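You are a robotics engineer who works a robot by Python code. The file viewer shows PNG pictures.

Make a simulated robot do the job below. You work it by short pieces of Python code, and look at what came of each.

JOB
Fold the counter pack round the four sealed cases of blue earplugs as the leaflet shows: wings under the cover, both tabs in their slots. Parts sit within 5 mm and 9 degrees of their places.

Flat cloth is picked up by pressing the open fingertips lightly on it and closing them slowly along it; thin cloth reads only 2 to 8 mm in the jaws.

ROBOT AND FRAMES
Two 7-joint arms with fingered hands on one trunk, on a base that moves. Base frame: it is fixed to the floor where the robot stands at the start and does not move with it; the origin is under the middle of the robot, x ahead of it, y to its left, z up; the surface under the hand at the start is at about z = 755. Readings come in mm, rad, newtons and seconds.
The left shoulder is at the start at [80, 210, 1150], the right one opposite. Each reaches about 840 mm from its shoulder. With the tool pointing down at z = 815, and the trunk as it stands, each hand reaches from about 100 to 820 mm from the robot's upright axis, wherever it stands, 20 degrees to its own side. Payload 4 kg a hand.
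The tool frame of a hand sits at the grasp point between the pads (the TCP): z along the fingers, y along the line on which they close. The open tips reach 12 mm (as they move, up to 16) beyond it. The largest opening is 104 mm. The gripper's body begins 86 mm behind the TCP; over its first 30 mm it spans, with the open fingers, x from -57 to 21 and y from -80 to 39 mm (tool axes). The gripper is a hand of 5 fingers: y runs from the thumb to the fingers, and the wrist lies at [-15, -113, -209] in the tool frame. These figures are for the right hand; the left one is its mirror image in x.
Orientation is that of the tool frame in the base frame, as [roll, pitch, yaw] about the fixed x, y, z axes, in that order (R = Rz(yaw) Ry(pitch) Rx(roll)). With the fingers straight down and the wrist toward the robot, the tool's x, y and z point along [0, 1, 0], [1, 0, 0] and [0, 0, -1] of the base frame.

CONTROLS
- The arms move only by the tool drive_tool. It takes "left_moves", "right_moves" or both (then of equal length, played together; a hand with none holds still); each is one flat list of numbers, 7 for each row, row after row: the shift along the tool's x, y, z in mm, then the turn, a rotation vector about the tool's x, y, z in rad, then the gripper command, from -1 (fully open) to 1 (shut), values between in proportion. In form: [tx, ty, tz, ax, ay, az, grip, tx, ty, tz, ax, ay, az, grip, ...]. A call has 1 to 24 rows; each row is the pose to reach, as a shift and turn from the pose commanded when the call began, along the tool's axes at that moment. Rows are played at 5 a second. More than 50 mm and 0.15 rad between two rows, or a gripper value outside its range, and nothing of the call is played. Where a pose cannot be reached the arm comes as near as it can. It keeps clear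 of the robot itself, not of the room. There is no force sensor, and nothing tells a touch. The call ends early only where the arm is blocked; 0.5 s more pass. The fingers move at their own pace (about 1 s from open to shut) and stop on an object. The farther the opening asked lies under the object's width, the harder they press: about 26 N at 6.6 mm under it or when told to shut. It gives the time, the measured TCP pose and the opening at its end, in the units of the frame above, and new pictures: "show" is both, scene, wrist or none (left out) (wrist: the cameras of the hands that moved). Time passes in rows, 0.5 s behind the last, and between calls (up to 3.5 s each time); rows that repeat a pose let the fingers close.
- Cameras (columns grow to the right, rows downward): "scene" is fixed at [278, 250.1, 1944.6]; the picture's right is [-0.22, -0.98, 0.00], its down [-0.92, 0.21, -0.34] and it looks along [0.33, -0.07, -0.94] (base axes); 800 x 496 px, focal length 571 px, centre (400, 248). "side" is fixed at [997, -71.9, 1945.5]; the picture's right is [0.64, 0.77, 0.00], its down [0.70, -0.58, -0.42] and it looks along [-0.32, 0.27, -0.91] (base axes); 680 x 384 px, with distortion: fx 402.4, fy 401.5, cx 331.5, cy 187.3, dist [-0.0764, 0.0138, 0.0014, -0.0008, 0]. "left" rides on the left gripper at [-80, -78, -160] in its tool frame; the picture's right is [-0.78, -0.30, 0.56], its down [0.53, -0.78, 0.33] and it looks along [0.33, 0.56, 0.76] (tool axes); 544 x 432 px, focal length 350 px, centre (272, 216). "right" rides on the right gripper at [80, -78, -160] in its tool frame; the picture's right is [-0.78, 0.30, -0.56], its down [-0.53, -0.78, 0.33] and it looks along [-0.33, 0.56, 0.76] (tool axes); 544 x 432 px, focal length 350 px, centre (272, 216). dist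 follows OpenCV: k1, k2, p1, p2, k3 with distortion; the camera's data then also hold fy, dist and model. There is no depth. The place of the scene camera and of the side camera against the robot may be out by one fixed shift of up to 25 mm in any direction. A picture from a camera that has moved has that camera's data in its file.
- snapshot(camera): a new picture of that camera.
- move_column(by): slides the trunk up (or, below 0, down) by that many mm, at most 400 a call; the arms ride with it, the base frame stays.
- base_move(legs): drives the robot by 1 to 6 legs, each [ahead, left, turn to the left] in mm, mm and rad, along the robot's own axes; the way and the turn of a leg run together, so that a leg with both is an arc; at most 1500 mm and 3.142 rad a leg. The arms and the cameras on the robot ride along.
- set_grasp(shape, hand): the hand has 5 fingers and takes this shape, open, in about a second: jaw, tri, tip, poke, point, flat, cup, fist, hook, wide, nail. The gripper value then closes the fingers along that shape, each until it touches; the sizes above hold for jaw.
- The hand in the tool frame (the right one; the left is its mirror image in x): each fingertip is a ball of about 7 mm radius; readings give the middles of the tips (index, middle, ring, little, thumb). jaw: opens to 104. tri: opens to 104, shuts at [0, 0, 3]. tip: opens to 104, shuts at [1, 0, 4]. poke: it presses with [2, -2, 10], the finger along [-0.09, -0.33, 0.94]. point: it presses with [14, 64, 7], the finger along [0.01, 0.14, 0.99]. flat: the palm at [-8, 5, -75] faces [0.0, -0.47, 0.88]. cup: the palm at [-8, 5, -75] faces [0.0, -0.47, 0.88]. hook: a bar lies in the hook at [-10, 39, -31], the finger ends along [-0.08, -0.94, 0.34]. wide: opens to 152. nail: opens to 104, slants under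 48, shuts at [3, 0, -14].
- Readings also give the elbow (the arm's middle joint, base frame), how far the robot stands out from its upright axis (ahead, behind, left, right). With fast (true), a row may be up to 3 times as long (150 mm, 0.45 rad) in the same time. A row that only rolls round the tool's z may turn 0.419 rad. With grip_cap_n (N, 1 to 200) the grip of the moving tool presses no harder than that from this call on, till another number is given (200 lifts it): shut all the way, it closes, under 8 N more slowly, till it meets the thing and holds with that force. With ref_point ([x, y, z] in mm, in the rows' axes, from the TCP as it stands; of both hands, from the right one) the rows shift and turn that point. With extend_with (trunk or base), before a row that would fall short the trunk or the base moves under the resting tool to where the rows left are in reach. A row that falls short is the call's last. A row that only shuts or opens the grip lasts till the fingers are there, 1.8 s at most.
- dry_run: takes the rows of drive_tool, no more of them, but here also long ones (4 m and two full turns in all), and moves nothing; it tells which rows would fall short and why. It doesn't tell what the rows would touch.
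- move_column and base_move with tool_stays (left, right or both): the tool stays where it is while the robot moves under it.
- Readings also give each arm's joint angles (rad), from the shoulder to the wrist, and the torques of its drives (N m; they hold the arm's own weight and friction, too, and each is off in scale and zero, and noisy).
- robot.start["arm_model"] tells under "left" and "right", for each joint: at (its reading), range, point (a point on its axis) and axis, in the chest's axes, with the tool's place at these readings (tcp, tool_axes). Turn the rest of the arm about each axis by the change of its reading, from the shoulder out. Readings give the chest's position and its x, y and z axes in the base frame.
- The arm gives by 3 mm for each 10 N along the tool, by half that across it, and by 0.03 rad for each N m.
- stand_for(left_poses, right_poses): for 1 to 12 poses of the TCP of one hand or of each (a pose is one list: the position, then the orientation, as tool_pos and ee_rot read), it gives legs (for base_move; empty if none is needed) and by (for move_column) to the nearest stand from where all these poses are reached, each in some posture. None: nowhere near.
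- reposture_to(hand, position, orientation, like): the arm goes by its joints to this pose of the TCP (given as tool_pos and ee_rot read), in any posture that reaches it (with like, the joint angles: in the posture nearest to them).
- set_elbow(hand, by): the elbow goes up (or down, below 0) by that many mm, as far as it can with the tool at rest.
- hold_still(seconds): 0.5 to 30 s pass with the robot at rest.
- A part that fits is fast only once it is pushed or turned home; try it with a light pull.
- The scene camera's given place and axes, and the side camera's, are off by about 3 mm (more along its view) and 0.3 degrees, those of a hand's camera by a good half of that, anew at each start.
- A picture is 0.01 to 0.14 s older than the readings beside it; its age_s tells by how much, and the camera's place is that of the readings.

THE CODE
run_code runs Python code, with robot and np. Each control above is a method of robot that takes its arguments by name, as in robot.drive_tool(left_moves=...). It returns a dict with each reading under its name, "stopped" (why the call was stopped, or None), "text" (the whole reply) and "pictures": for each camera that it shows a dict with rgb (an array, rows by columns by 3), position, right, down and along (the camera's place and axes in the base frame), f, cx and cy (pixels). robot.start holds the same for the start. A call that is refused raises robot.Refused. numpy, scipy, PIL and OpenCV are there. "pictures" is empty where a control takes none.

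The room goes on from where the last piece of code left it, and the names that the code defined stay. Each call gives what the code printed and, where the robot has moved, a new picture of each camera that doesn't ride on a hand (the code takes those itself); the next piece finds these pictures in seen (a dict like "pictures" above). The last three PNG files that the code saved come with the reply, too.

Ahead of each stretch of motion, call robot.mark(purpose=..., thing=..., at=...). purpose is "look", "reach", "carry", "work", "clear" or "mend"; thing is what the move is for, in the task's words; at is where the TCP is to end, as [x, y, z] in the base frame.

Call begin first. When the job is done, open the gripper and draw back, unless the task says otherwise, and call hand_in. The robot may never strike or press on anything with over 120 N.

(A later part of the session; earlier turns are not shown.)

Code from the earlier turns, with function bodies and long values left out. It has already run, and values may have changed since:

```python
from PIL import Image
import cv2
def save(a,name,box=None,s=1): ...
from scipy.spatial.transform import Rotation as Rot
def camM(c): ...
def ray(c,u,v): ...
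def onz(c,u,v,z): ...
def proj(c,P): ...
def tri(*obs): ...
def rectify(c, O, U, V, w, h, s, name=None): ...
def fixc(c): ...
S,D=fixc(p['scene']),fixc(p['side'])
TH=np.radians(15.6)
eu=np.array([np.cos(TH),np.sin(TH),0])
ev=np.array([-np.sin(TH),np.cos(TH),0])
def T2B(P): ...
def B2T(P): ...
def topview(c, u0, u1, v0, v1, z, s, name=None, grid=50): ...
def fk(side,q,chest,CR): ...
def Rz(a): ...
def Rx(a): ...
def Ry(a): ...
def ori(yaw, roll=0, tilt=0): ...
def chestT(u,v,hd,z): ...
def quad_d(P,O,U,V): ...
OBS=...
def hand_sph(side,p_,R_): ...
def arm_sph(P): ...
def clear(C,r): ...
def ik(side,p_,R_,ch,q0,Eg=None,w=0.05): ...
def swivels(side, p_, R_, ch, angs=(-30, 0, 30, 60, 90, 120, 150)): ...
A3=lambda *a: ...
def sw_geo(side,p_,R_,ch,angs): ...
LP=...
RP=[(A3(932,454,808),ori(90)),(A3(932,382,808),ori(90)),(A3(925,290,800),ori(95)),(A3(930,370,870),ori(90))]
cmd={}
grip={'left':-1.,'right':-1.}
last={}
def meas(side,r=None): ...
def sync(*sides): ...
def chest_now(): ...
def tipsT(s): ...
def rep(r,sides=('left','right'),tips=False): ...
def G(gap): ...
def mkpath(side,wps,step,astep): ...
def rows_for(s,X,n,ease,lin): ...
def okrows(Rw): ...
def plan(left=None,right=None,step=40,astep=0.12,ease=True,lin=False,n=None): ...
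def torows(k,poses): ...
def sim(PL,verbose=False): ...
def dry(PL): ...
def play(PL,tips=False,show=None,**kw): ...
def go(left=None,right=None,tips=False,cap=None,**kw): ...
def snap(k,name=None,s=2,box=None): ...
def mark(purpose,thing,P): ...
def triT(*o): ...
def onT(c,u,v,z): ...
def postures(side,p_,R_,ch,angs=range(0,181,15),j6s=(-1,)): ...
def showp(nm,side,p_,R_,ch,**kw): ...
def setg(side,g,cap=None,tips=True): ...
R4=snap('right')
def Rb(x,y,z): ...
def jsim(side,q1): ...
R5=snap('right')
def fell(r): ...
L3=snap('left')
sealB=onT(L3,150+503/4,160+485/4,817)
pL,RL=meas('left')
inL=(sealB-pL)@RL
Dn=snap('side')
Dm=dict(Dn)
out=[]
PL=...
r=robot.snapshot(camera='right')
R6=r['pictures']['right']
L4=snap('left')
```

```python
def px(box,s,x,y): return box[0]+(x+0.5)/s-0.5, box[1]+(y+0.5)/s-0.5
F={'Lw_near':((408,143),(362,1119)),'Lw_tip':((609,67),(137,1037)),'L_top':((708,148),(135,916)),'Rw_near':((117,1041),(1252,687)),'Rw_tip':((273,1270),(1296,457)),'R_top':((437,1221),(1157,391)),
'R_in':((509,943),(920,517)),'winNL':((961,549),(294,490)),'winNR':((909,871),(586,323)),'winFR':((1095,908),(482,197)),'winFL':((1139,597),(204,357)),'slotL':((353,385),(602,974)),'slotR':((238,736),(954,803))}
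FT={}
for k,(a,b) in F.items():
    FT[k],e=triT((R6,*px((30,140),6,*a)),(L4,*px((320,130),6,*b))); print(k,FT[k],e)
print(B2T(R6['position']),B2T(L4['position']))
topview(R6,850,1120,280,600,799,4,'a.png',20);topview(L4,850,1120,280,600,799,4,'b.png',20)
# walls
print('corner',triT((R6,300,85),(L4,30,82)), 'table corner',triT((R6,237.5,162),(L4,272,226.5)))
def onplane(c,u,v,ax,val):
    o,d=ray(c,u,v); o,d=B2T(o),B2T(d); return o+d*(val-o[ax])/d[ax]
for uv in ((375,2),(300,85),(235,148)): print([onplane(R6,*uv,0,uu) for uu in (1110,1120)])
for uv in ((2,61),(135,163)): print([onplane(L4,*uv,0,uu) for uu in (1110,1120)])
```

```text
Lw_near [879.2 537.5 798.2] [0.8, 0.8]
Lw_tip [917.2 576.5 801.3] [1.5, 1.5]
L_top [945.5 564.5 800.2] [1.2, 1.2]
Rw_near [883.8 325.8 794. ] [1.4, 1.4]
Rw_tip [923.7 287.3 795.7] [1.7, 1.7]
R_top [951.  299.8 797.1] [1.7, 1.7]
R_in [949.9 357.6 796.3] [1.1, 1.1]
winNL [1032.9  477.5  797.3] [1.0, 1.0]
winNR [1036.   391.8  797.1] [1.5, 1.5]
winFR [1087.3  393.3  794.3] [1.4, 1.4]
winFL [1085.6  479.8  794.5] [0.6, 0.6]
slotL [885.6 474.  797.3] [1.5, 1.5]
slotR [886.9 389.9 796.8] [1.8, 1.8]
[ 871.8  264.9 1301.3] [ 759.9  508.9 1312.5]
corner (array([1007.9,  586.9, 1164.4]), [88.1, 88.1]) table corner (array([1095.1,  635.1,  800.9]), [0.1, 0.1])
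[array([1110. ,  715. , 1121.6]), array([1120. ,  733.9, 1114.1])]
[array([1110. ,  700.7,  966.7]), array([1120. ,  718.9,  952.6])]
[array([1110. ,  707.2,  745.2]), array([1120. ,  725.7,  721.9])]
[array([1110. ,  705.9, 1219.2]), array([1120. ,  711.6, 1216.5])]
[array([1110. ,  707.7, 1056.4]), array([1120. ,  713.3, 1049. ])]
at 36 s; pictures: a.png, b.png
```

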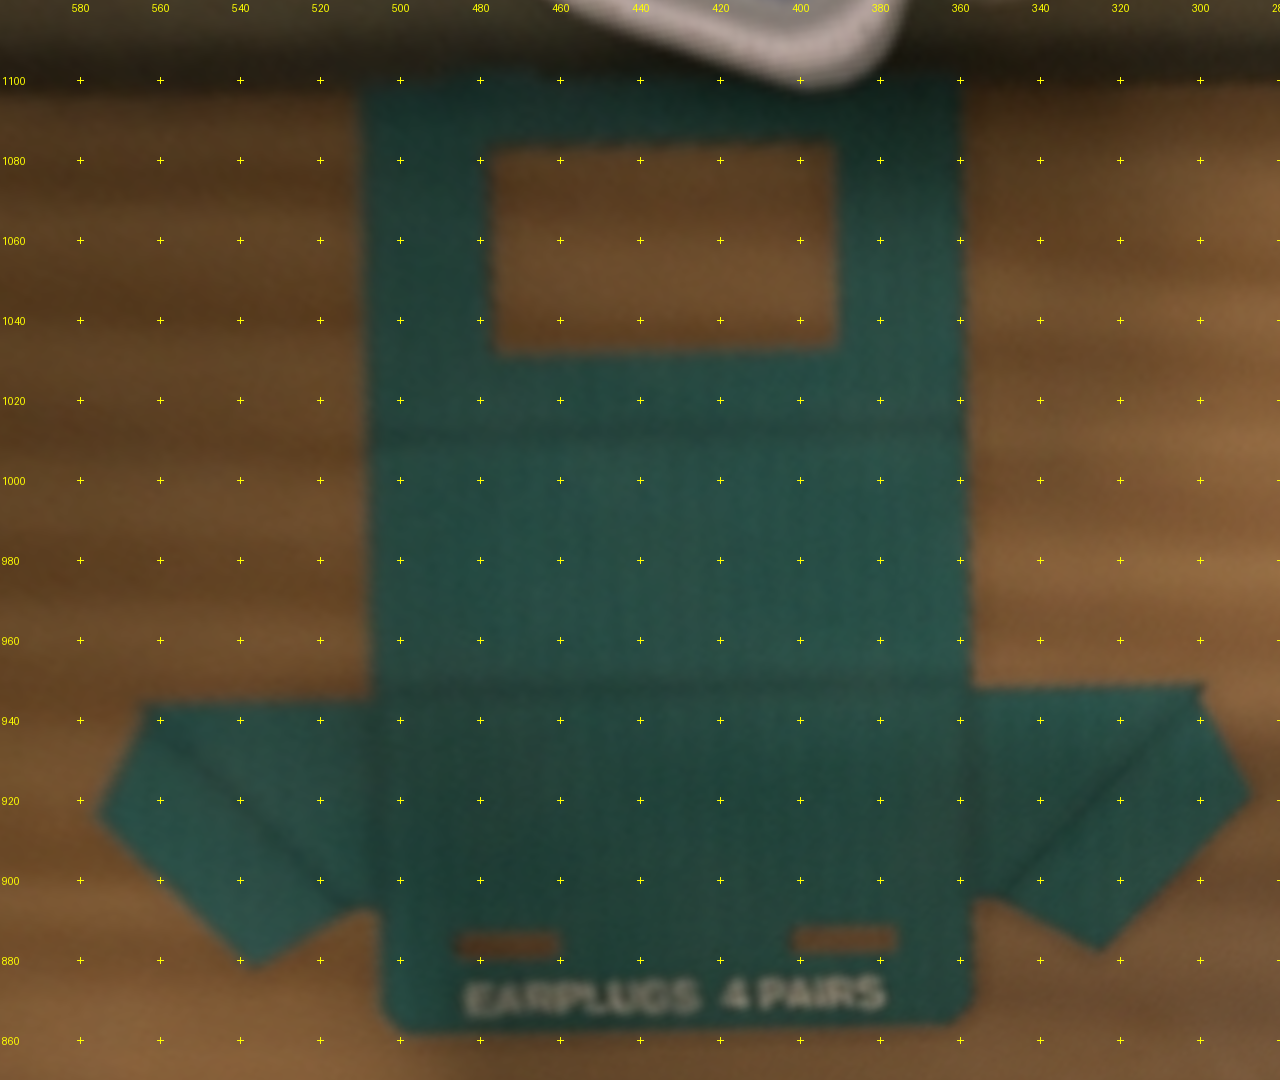

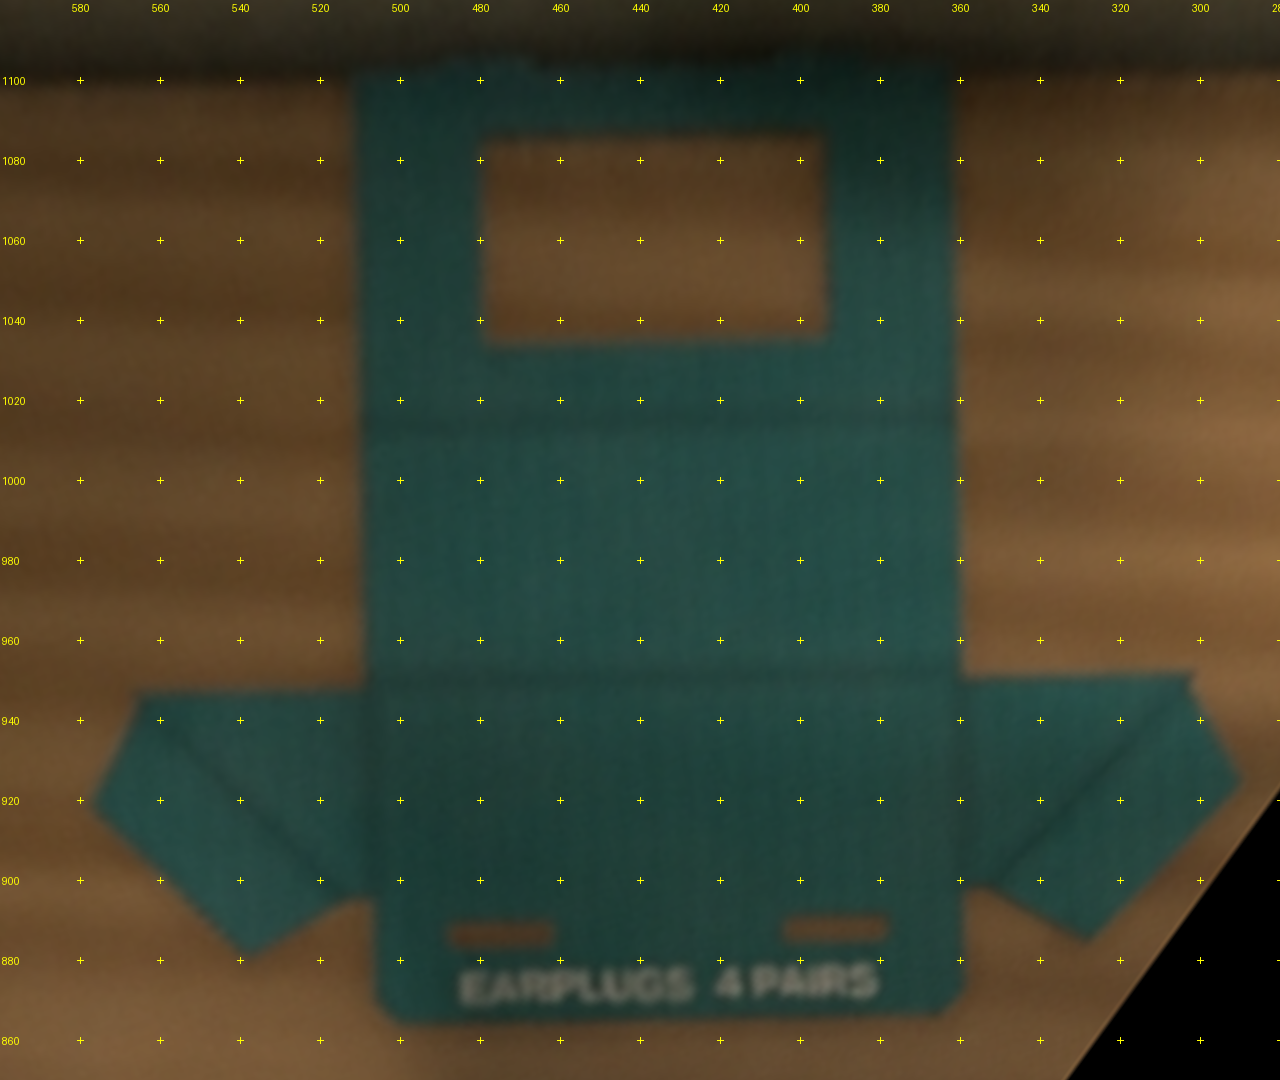

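```python
OBS['wallL']=(np.array([570,703,0.]),np.array([600,0,0.]),np.array([0,0,2500.]))
print(robot.dry_run(right_moves=[0,0,0.1,0,0,0,1])['text'])
mark('carry','blue earplug case',(929,450,813))
PL=plan(right=[((940,420,960),ori(88)),((929,451,850),ori(91.5),None,30)]); sim(PL); dry(PL)
r=play(PL)
R7=snap('right','a.png')
topview(R7,850,1000,340,520,799,6,'b.png',10)
```

```text
every row is in reach
right fingertips at the last pose, as now bent (base frame): [[849.0, 585.0, 1137.0], [858.0, 563.0, 1199.0], [874.0, 561.0, 1207.0], [886.0, 560.0, 1211.0], [847.0, 541.0, 1138.0]]
sim right 10 rows arm (108, 'wallB', 13, 0) hand (56, 'K', 8, 7) err 0.0 elbow [ 904.8   95.3 1231.5] [0.44, 0.74, -1.87, 0.92, 1.45, -0.33, -0.69]
every row is in reach
right fingertips at the last pose, as now bent (base frame): [[767.0, 702.0, 846.0], [782.0, 684.0, 908.0], [798.0, 686.0, 916.0], [810.0, 689.0, 920.0], [779.0, 660.0, 847.0]]
["right joints allow a turn about the tool's z of: [0.0, 0.0]"]
t 38.7 chest [ 528.3  248.7 1448.7] hd 28.6
right [929.9 447.6 848.5] dev [ 0.9 -3.4 -1.5] [-0.2  0.2  0.1] gap 0.0 elbow [ 909.3   97.1 1235. ] clr (116, 'wallB', 13) (68, 'K', 8) q [0.43, 0.76, -1.92, 0.93, 1.49, -0.3, -0.68]
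at 39 s; pictures: scene, side, a.png, b.png
```

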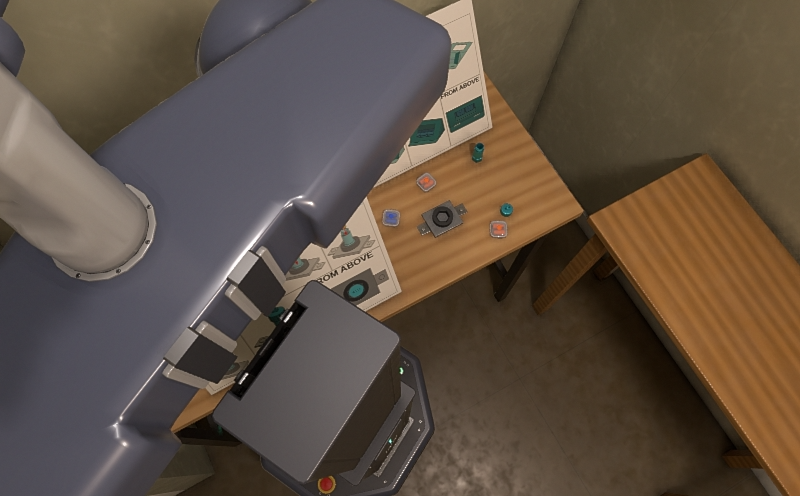

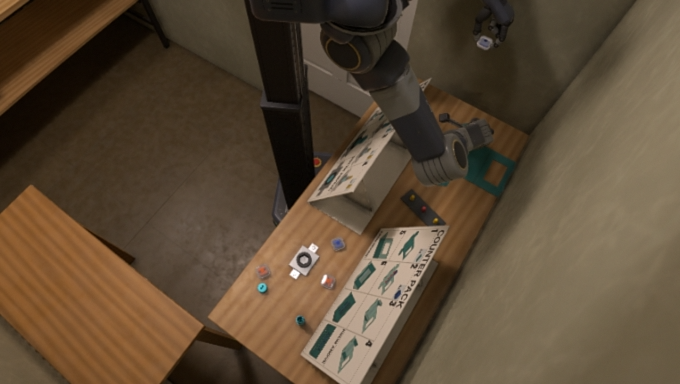

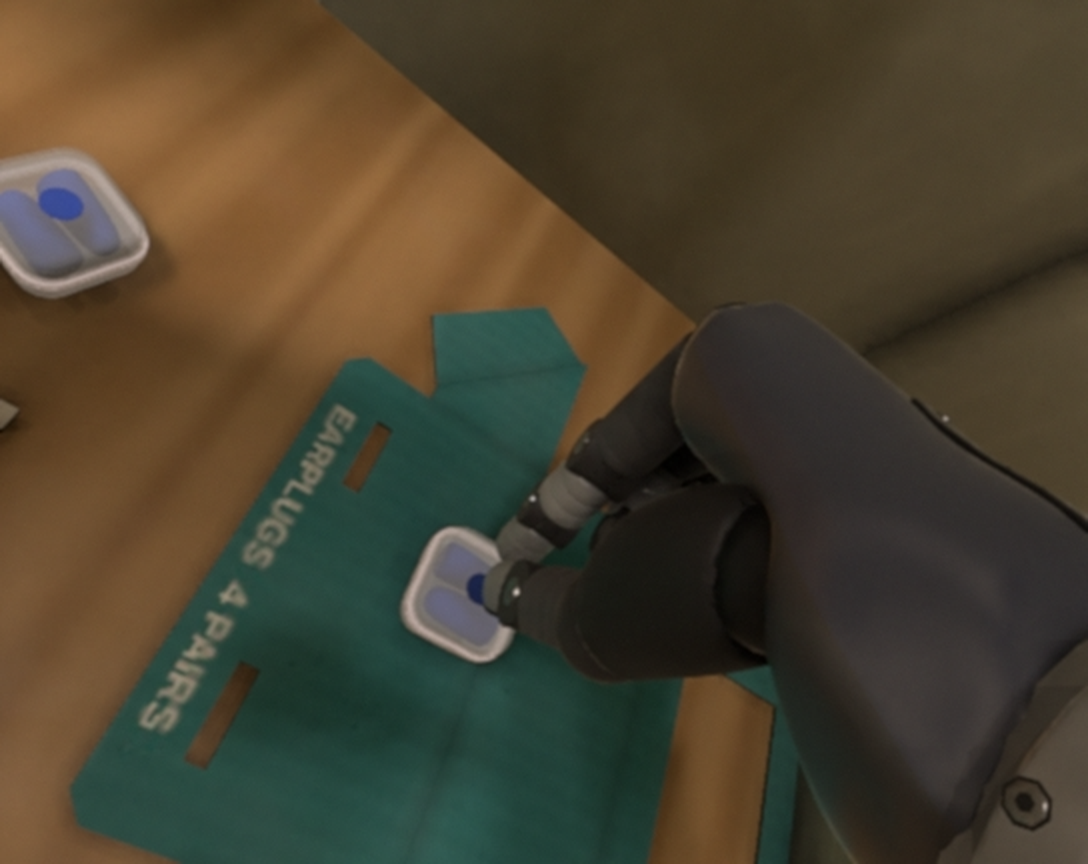

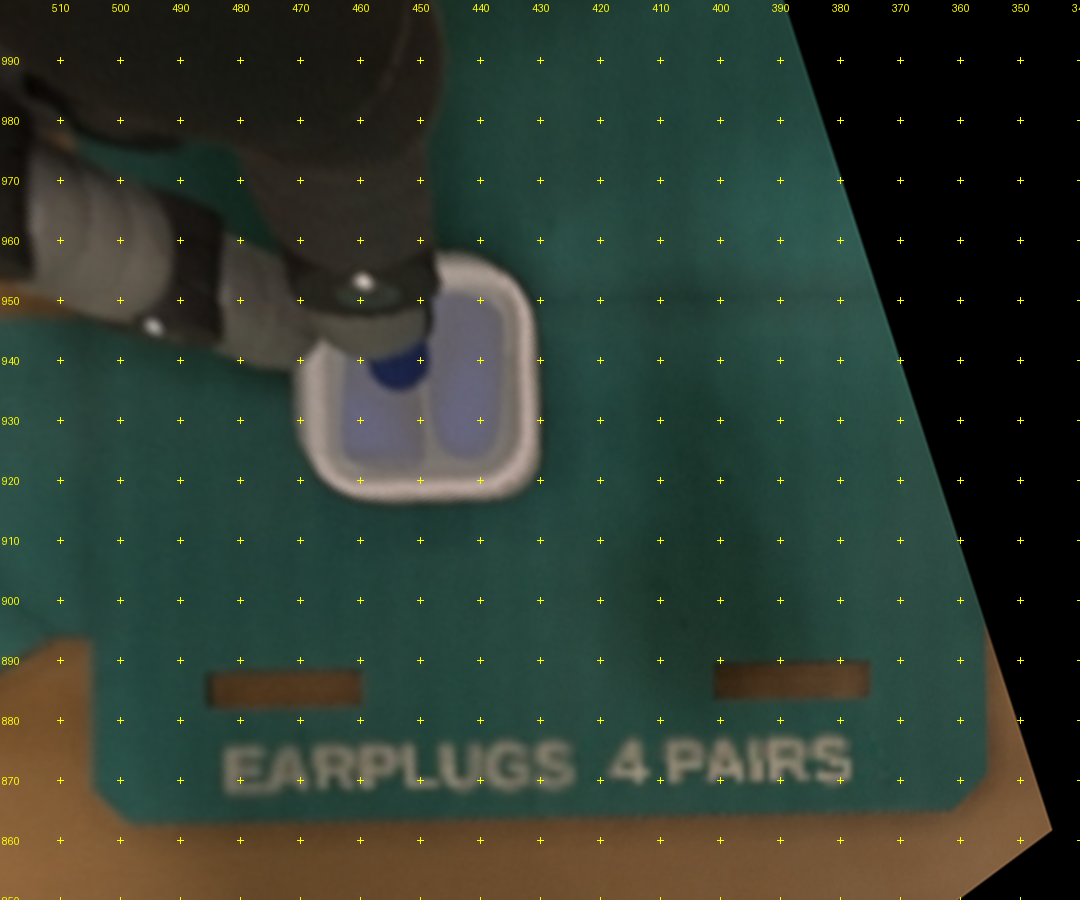

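```python
L5=snap('left')
def crop(c,box,s): return np.asarray(Image.fromarray(np.asarray(c['rgb']).astype(np.uint8)).crop(box).resize(((box[2]-box[0])*s,(box[3]-box[1])*s),Image.LANCZOS))
Image.fromarray(np.vstack([np.hstack([crop(c,(210,225,320,350),4) for c in (R4,R5,R6)]),np.hstack([crop(c,(225,225,335,350),4) for c in (L3,L4,L5)])])).save('a.png')
print(last['r']['left_finger_gap'],last['r']['left_fingertips'],last['r']['right_fingertips'])
print(onT(R7,*proj(R7,T2B([940,453.5,799]))[0],818))
```

```text
31.0 [[0.8, 21.5, 3.7], [9.0, -2.4, -58.7], [24.3, -3.8, -65.7], [37.2, -6.8, -70.6], [1.0, -23.4, 3.0]] [[0.7, 6.3, 5.5], [-8.0, -3.9, -46.6], [-24.5, -7.5, -54.8], [-35.4, -8.4, -62.1], [0.4, -7.1, 4.0]]
[932.1 445.7 818. ]
at 39 s; pictures: a.png
```

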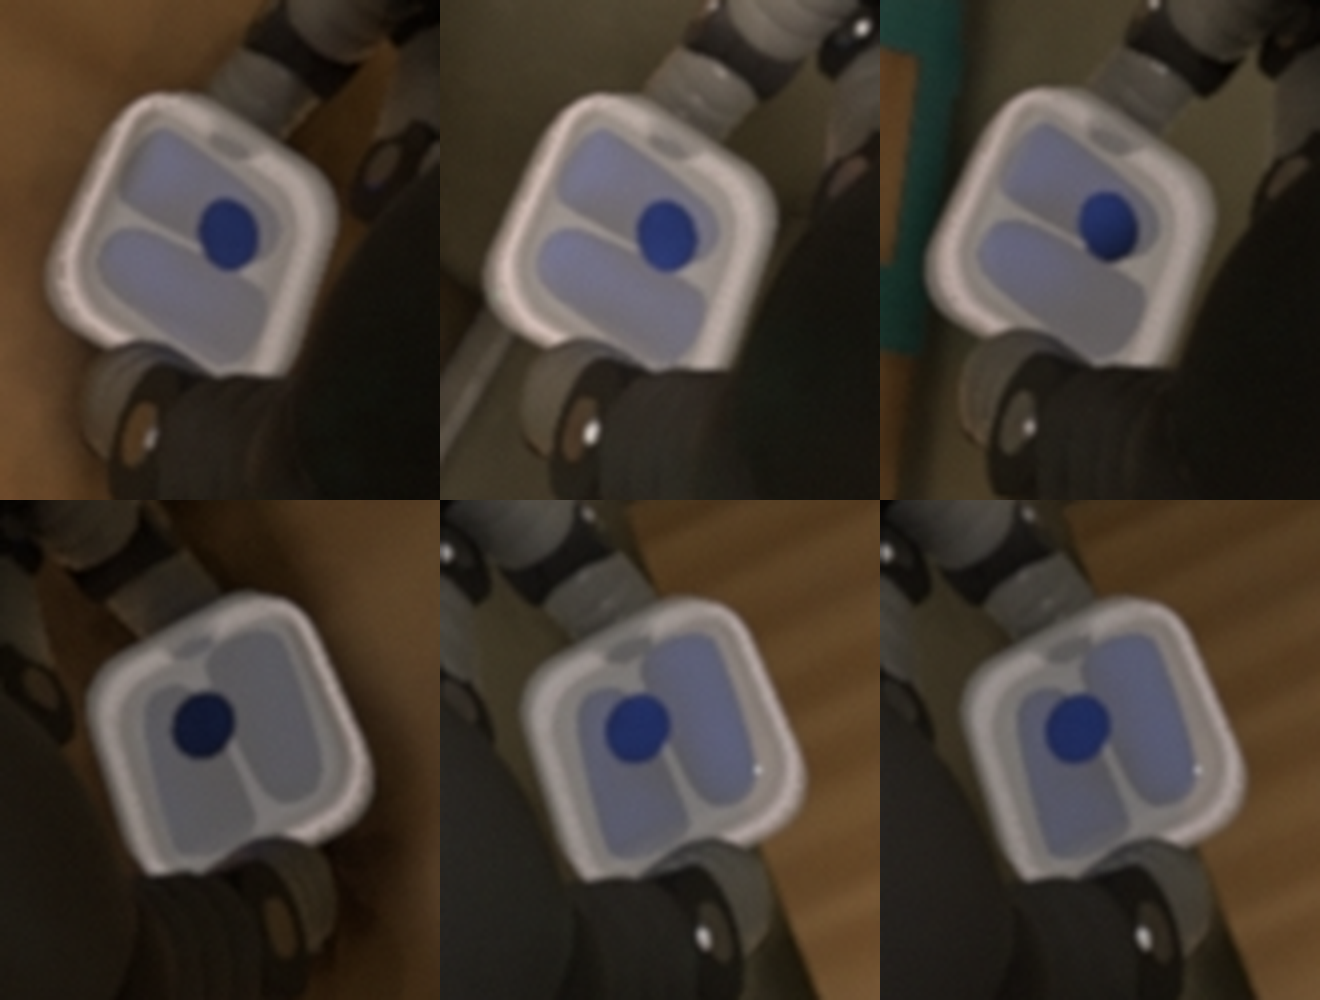

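```python
sync('right')
mark('mend','blue earplug case',(932,449.5,812))
PL=plan(left=[((845,550,990),ori(-2,10)),((850,545,835),ori(0,10),None,35)],right=[((932,448,848),None,G(52),10),((932,448,830),None,G(52),8),((932,448.5,812),ori(91),G(52),8)]); sim(PL); dry(PL)
print([round(g,2) for _,_,g in PL['right']],[round(p_[2]) for p_,_,g in PL['right']],set(g for _,_,g in PL['left']))
```

```text
sim left 9 rows arm (42, 'wallL', 13, 0) hand (32, 'K', 8, 6) err 0.0 elbow [ 491.3  461.3 1148.3] [-0.45, 0.04, 0.46, 1.09, 0.65, -0.72, -0.87]
sim right 9 rows arm (109, 'K', 10, 8) hand (67, 'Ks1', 8, 8) err 0.0 elbow [ 880.9  112.  1210.6] [0.34, 0.65, -1.72, 0.71, 1.69, -0.33, -1.06]
every row is in reach
left fingertips at the last pose, as now bent (base frame): [[695.0, 759.0, 831.0], [667.0, 770.0, 891.0], [661.0, 786.0, 895.0], [655.0, 798.0, 898.0], [652.0, 747.0, 831.0]]
right fingertips at the last pose, as now bent (base frame): [[772.0, 690.0, 808.0], [783.0, 683.0, 860.0], [800.0, 685.0, 868.0], [811.0, 687.0, 875.0], [777.0, 678.0, 809.0]]
[0.0, 0.0, 0.0, 0.0, 0.0, 0.0, 0.0, 0.0, 0.0] [848, 845, 840, 834, 829, 824, 819, 815, 812] {1.0}
at 39 s; pictures: scene, side
```

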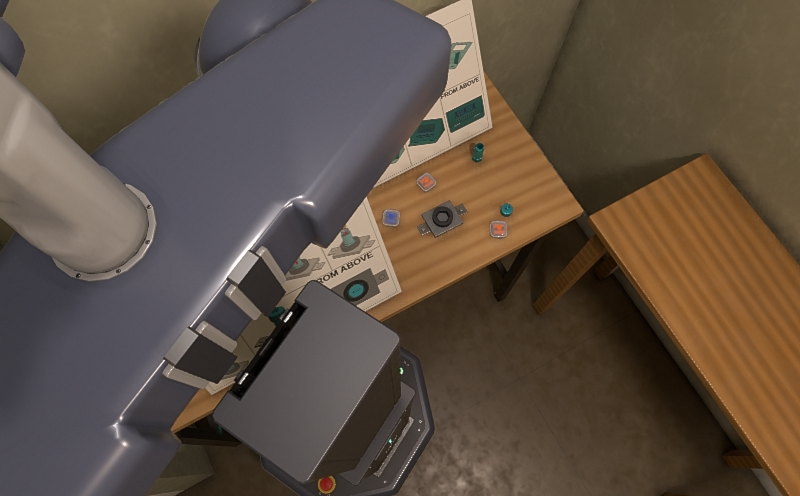

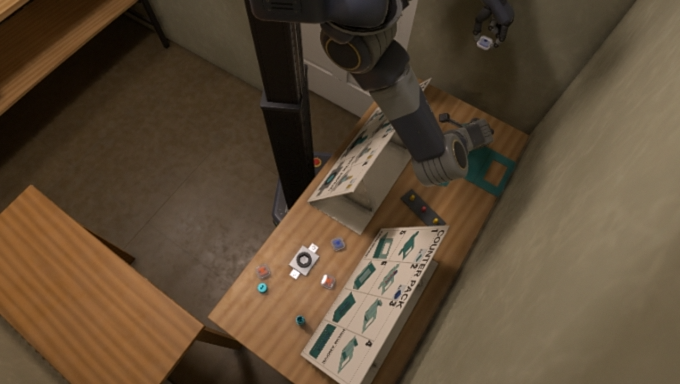

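```python
print('K plate corner',onT(L4,490,337,801))
r=play(PL,tips=True)
R8=snap('right'); L6=snap('left','b.png')
topview(R8,850,1000,340,520,799,6,'a.png',10)
topview(L6,850,1000,400,600,799,6,'c.png',10)
```

```text
K plate corner [804.1 431.9 801. ]
["left joints allow a turn about the tool's z of: [1.396, -0.175]", "right joints allow a turn about the tool's z of: [0.0, -0.698]"]
t 41.2 chest [ 528.3  248.3 1448.5] hd 28.6
left [851.3 542.8 835.4] dev [ 1.3 -2.2  0.4] [-0.1 -0.3 -0.1] gap 31.1 elbow [ 489.3  460.4 1149.9] clr (58, 'wallL', 13) (33, 'K', 8) q [-0.42, 0.04, 0.42, 1.1, 0.66, -0.72, -0.87]
   tips tool [[-0.4, 21.3, 3.7], [9.0, -2.4, -58.7], [24.3, -3.8, -65.7], [37.2, -6.8, -70.6], [1.0, -23.4, 3.0]] 
   tips T [[872.6, 541.7, 831.9], [848.6, 561.9, 891.6], [847.2, 578.2, 895.8], [844.2, 591.8, 898.4], [827.9, 543.2, 832.1]]
right [929.9 452.1 814.3] dev [-2.1  3.6  2.3] [0.1 0.  0.2] gap 50.3 elbow [ 882.4  108.5 1212.3] clr (108, 'K', 10) (68, 'Ks1', 8) q [0.34, 0.65, -1.73, 0.73, 1.66, -0.32, -1.01]
   tips tool [[-0.4, 33.0, 3.9], [-8.0, -3.9, -46.6], [-25.1, -6.8, -55.3], [-37.1, -7.8, -62.1], [-0.1, -34.3, 2.5]] 
   tips T [[929.7, 485.1, 810.5], [938.0, 448.2, 860.9], [955.2, 445.6, 869.6], [967.2, 444.9, 876.4], [930.7, 417.8, 811.7]]
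at 41 s; pictures: scene, side, b.png, a.png, c.png
```

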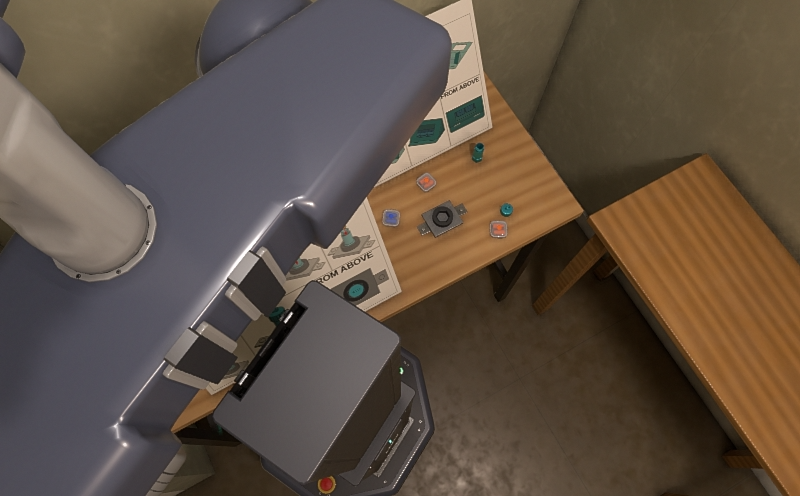

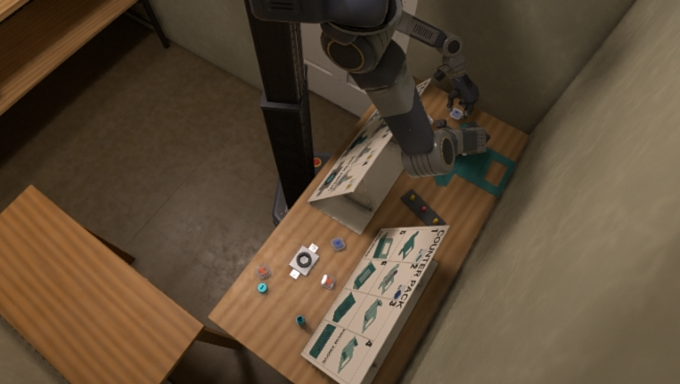

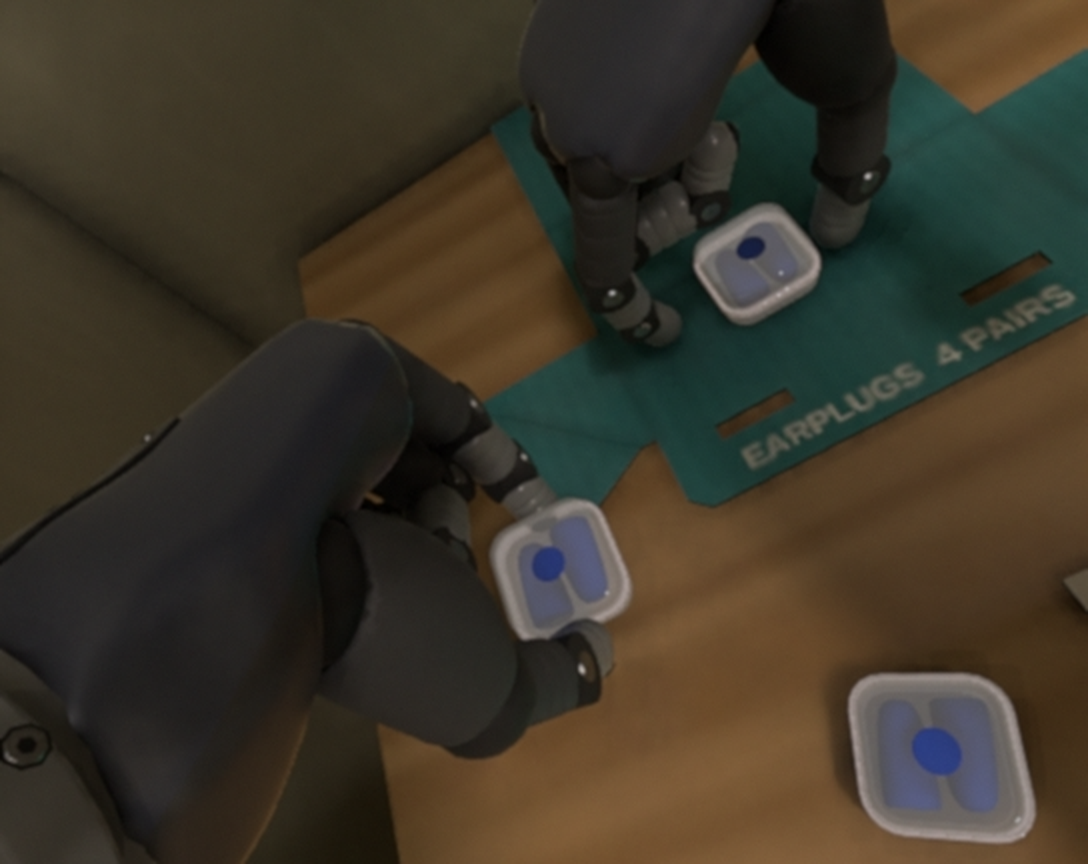

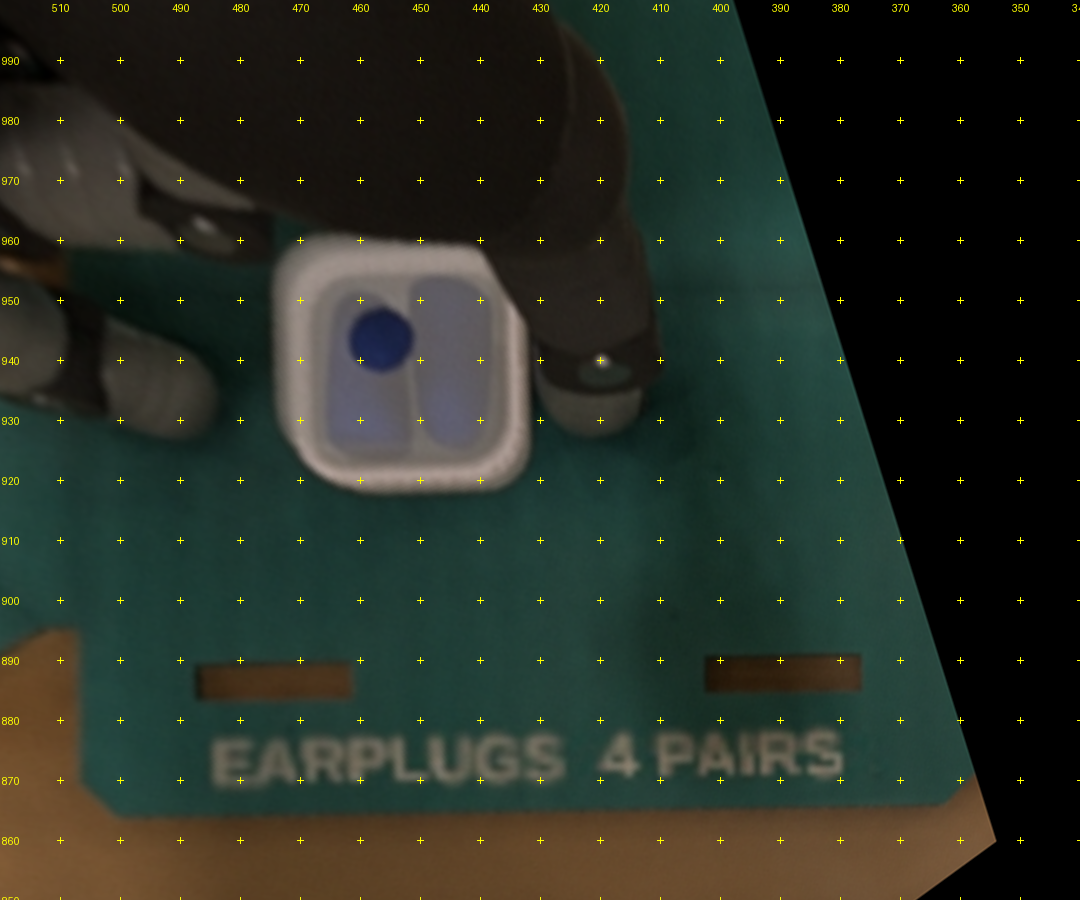

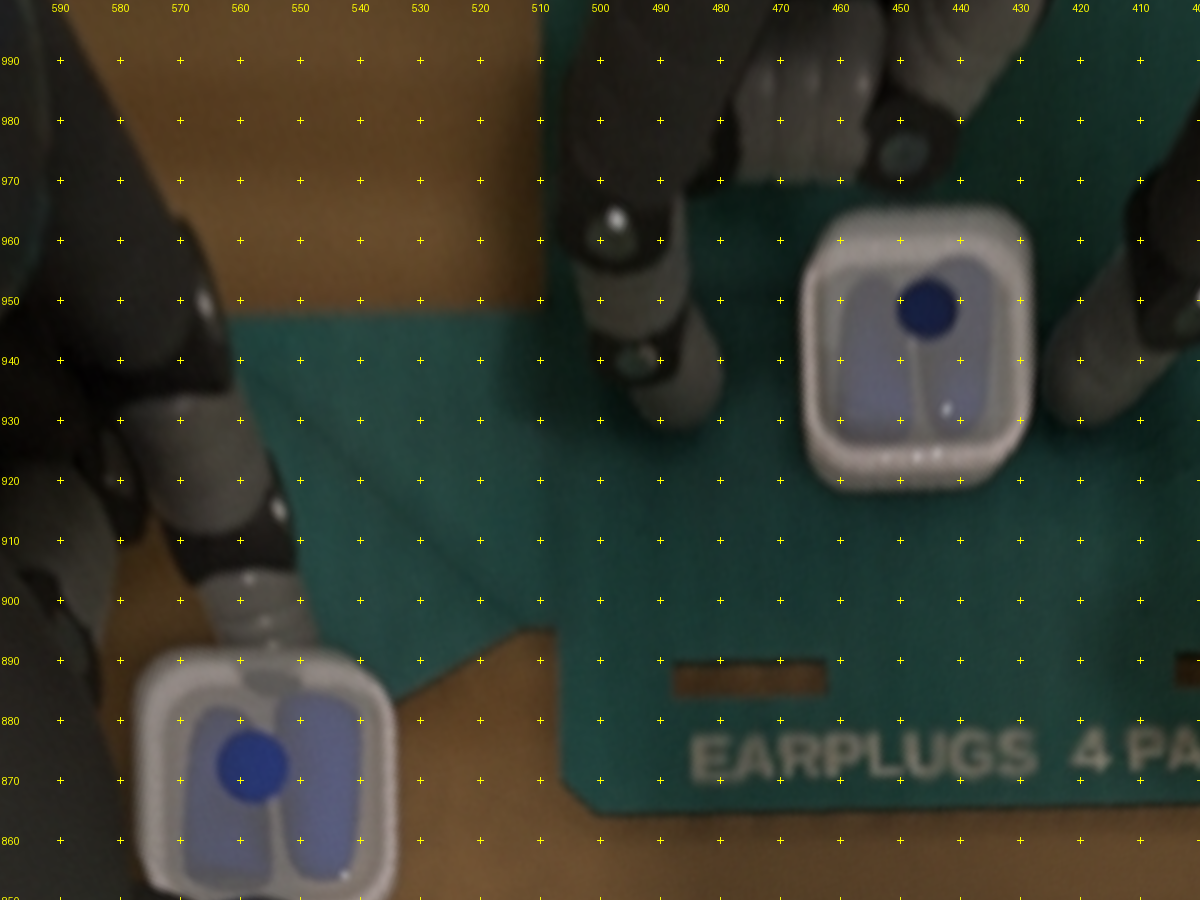

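```python
cmd['right']=(cmd['right'][0]+A3(-0.9,3.4,1.5),cmd['right'][1])
cmd['left']=(cmd['left'][0]+A3(1,-2,0),cmd['left'][1])
def rows(side,lst,**kw):
    out=[];p_,R_=cmd[side];g=grip[side]
    for w in lst:
        p_=np.array(w[0],float) if w[0] is not None else p_; R_=w[1] if len(w)>1 and w[1] is not None else R_; g=w[2] if len(w)>2 and w[2] is not None else g
        out.append((p_,R_,g))
    return out
c0=cmd['right'][0]
r=play({'right':rows('right',[(c0+A3(1,0,-2),None,G(40)),(c0+A3(1,0,-2.5),None,G(30)),(None,),(None,),(c0+A3(-0.5,0,-1.8),),(c0+A3(-1.7,0,-2.2),)])},tips=True,grip_cap_n=6)
R9=snap('right'); L7=snap('left')
topview(R9,850,1000,340,520,799,6,'a.png',10)
topview(L7,850,1000,360,540,799,6,'b.png',10)
```

```text
["right joints allow a turn about the tool's z of: [0.0, -0.698]"]
t 42.8 chest [ 528.3  248.  1448.5] hd 28.6
right [930.2 452.3 814.3] dev [0.8 0.4 3. ] [ 0.3 -0.1 -0.1] gap 31.8 elbow [ 879.4  108.8 1211. ] clr (107, 'K', 10) (67, 'Ks1', 8) q [0.34, 0.64, -1.72, 0.73, 1.66, -0.31, -1.02]
   tips tool [[0.0, 17.4, 3.8], [-8.2, -3.6, -53.3], [-25.0, -6.9, -61.7], [-35.8, -8.3, -66.5], [0.6, -27.6, 3.2]] 
   tips T [[929.9, 469.7, 810.6], [938.4, 448.6, 867.6], [955.2, 445.5, 876.0], [966.1, 444.3, 880.8], [930.0, 424.7, 811.0]]
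at 43 s; pictures: scene, side, a.png, b.png
```

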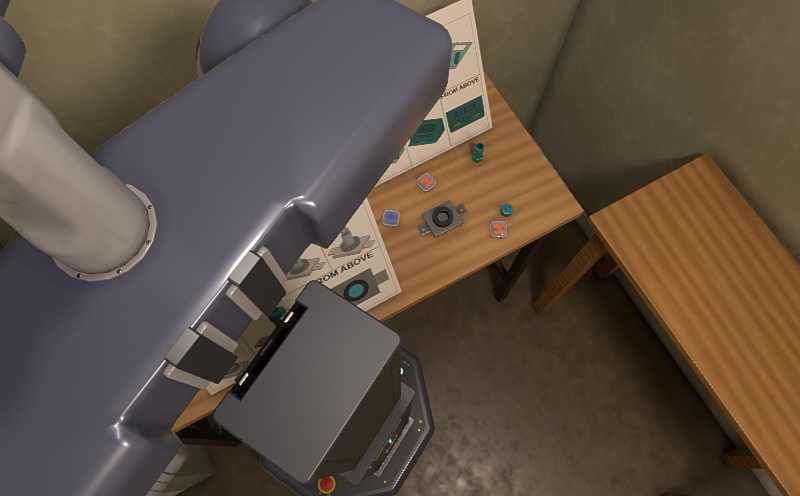

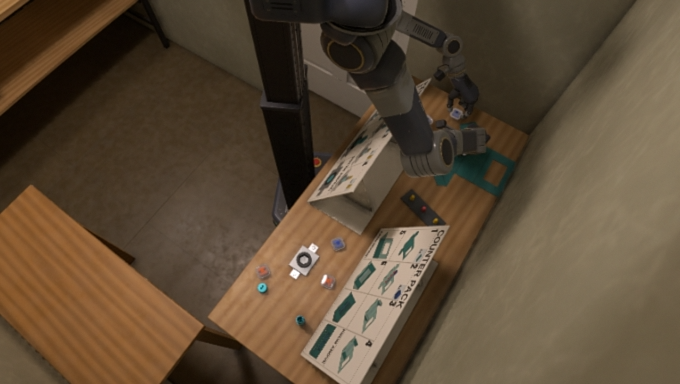

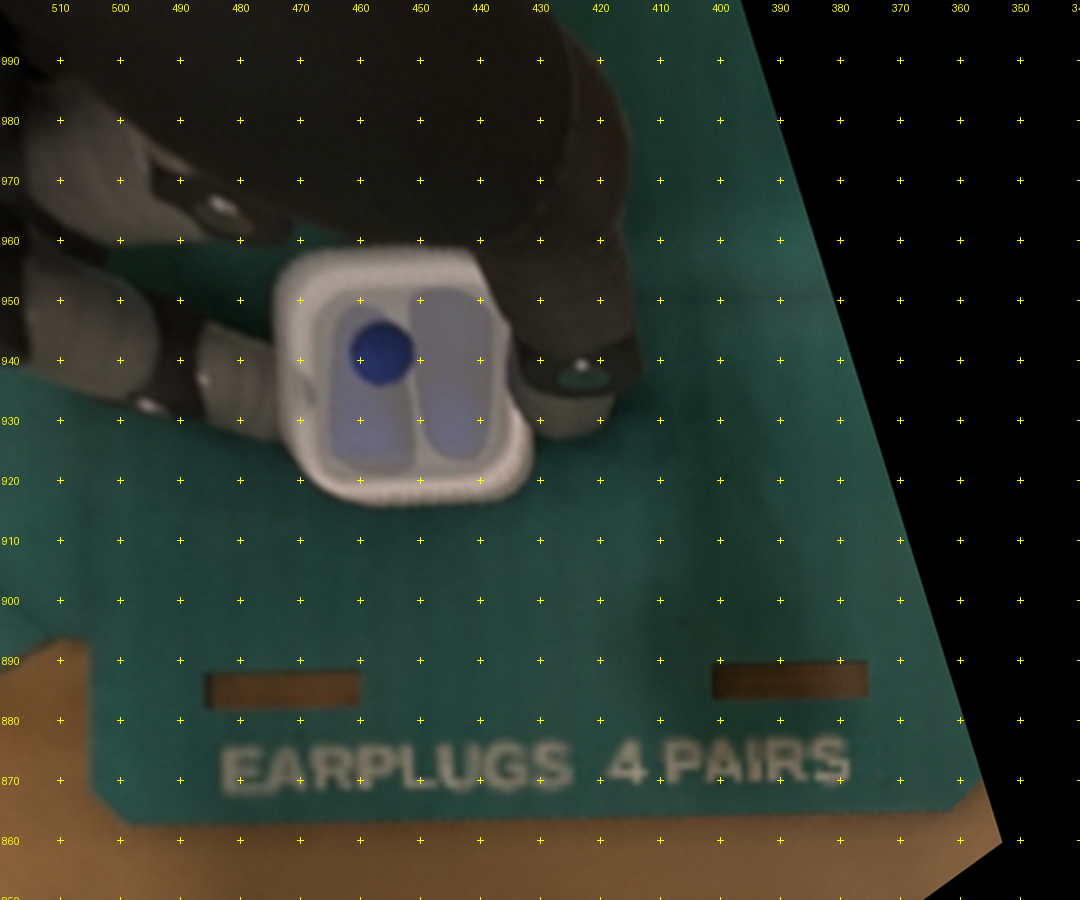

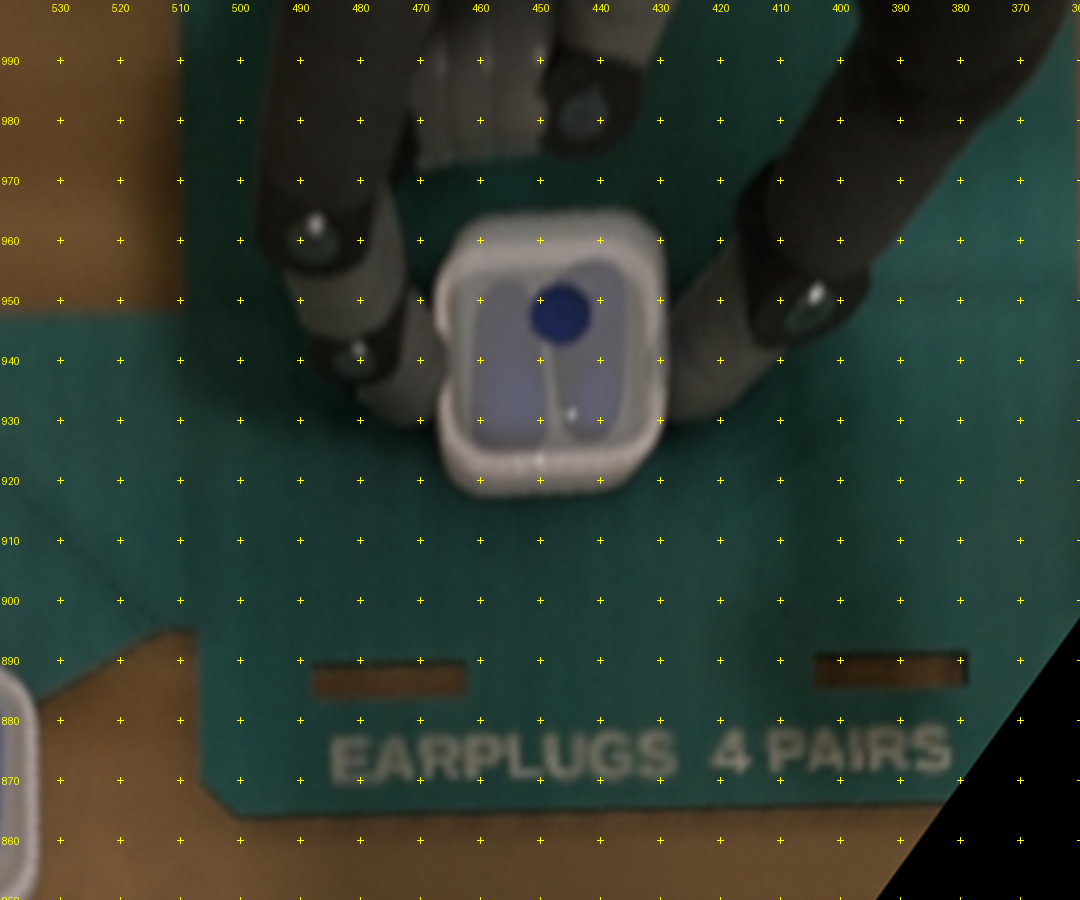

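```python
def darkblob(c,P,rad=9):
    # centre of the blue seal near table point P
    uv=proj(c,T2B(P))[0]; im=np.asarray(c['rgb']).astype(float)
    sc=im[...,2]/(im[...,0]+im[...,1]+im[...,2]+1)
    yy,xx=np.mgrid[:im.shape[0],:im.shape[1]]
    for it in range(3):
        m=(xx-uv[0])**2+(yy-uv[1])**2<(rad*2)**2
        th=0.5*(np.percentile(sc[m],98)+np.percentile(sc[m],45)); w=(sc>th)&m
        uv=np.array([xx[w].mean(),yy[w].mean()])
    return uv
def slotc(c,P,z=799):
    im=rectify(c,T2B([P[0]+9,P[1]+20,z]),-ev,-eu,40,18,6).astype(float); sc=(im[...,0]-im[...,1])/(im.sum(2)+1)
    sc=cv2.GaussianBlur(sc,(0,0),1.5); th=0.5*(np.percentile(sc,95)+np.percentile(sc,30)); 
    n,lab,stt,cen=cv2.connectedComponentsWithStats((sc>th).astype(np.uint8)); i=1+stt[1:,4].argmax()
    return A3(P[0]+9-cen[i][1]/6,P[1]+20-cen[i][0]/6)
BO=A3(950,433); BY=1.0
def b2t(x,y,z=799.,O=None,Y=None):
    O=BO if O is None else O; Y=BY if Y is None else Y
    return A3(*(O+Rz(Y)[:2,:2]@A3(x,y)),z)
def blankpose(c):
    l=slotc(c,b2t(-63.3,42.2)); r_=slotc(c,b2t(-63.3,-42.2)); d=l-r_; y=np.degrees(np.arctan2(-d[0],d[1]))
    return (l+r_)/2+Rz(y)[:2,:2]@A3(63.3,0),y,np.linalg.norm(d)
def caseinblank(c,y0,zs=817.5,bp=None):
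    O,Y,sp=bp or blankpose(c); s=onT(c,*darkblob(c,b2t(-19.5,y0,zs,O,Y)),zs)
    return Rz(-Y)[:2,:2]@(s[:2]-O)
c0=cmd['right'][0]
r=play({'right':rows('right',[(c0+A3(-0.5,0.7,3),),(c0+A3(-1.5,2.2,3),)])})
R10=snap('right'); L8=snap('left')
for c in (R9,L7,R10,L8): print(blankpose(c),caseinblank(c,18.5))
```

```text
["right joints allow a turn about the tool's z of: [0.0, -0.698]"]
t 43.5 chest [ 528.6  248.4 1448.4] hd 28.6
right [926.8 452.9 815. ] dev [-1.1 -1.2  0.7] [0.3 0.1 0.1] gap 31.7 elbow [ 883.   105.3 1213.7] clr (107, 'K', 10) (67, 'Ks1', 8) q [0.34, 0.65, -1.74, 0.74, 1.64, -0.31, -0.98]
(array([949.1, 431.5]), np.float64(1.07496093883846), np.float64(84.32675783309053)) [-17.1  16.2]
(array([950.5, 434.7]), np.float64(1.1103642632328898), np.float64(83.42468654097834)) [-17.9  16.3]
(array([947.5, 431.8]), np.float64(1.0163733484581718), np.float64(84.51509090375797)) [-19.4  18.5]
(array([949.5, 434.5]), np.float64(1.0496309621233126), np.float64(83.64128480938055)) [-20.   17.9]
at 44 s; pictures: scene, side
```

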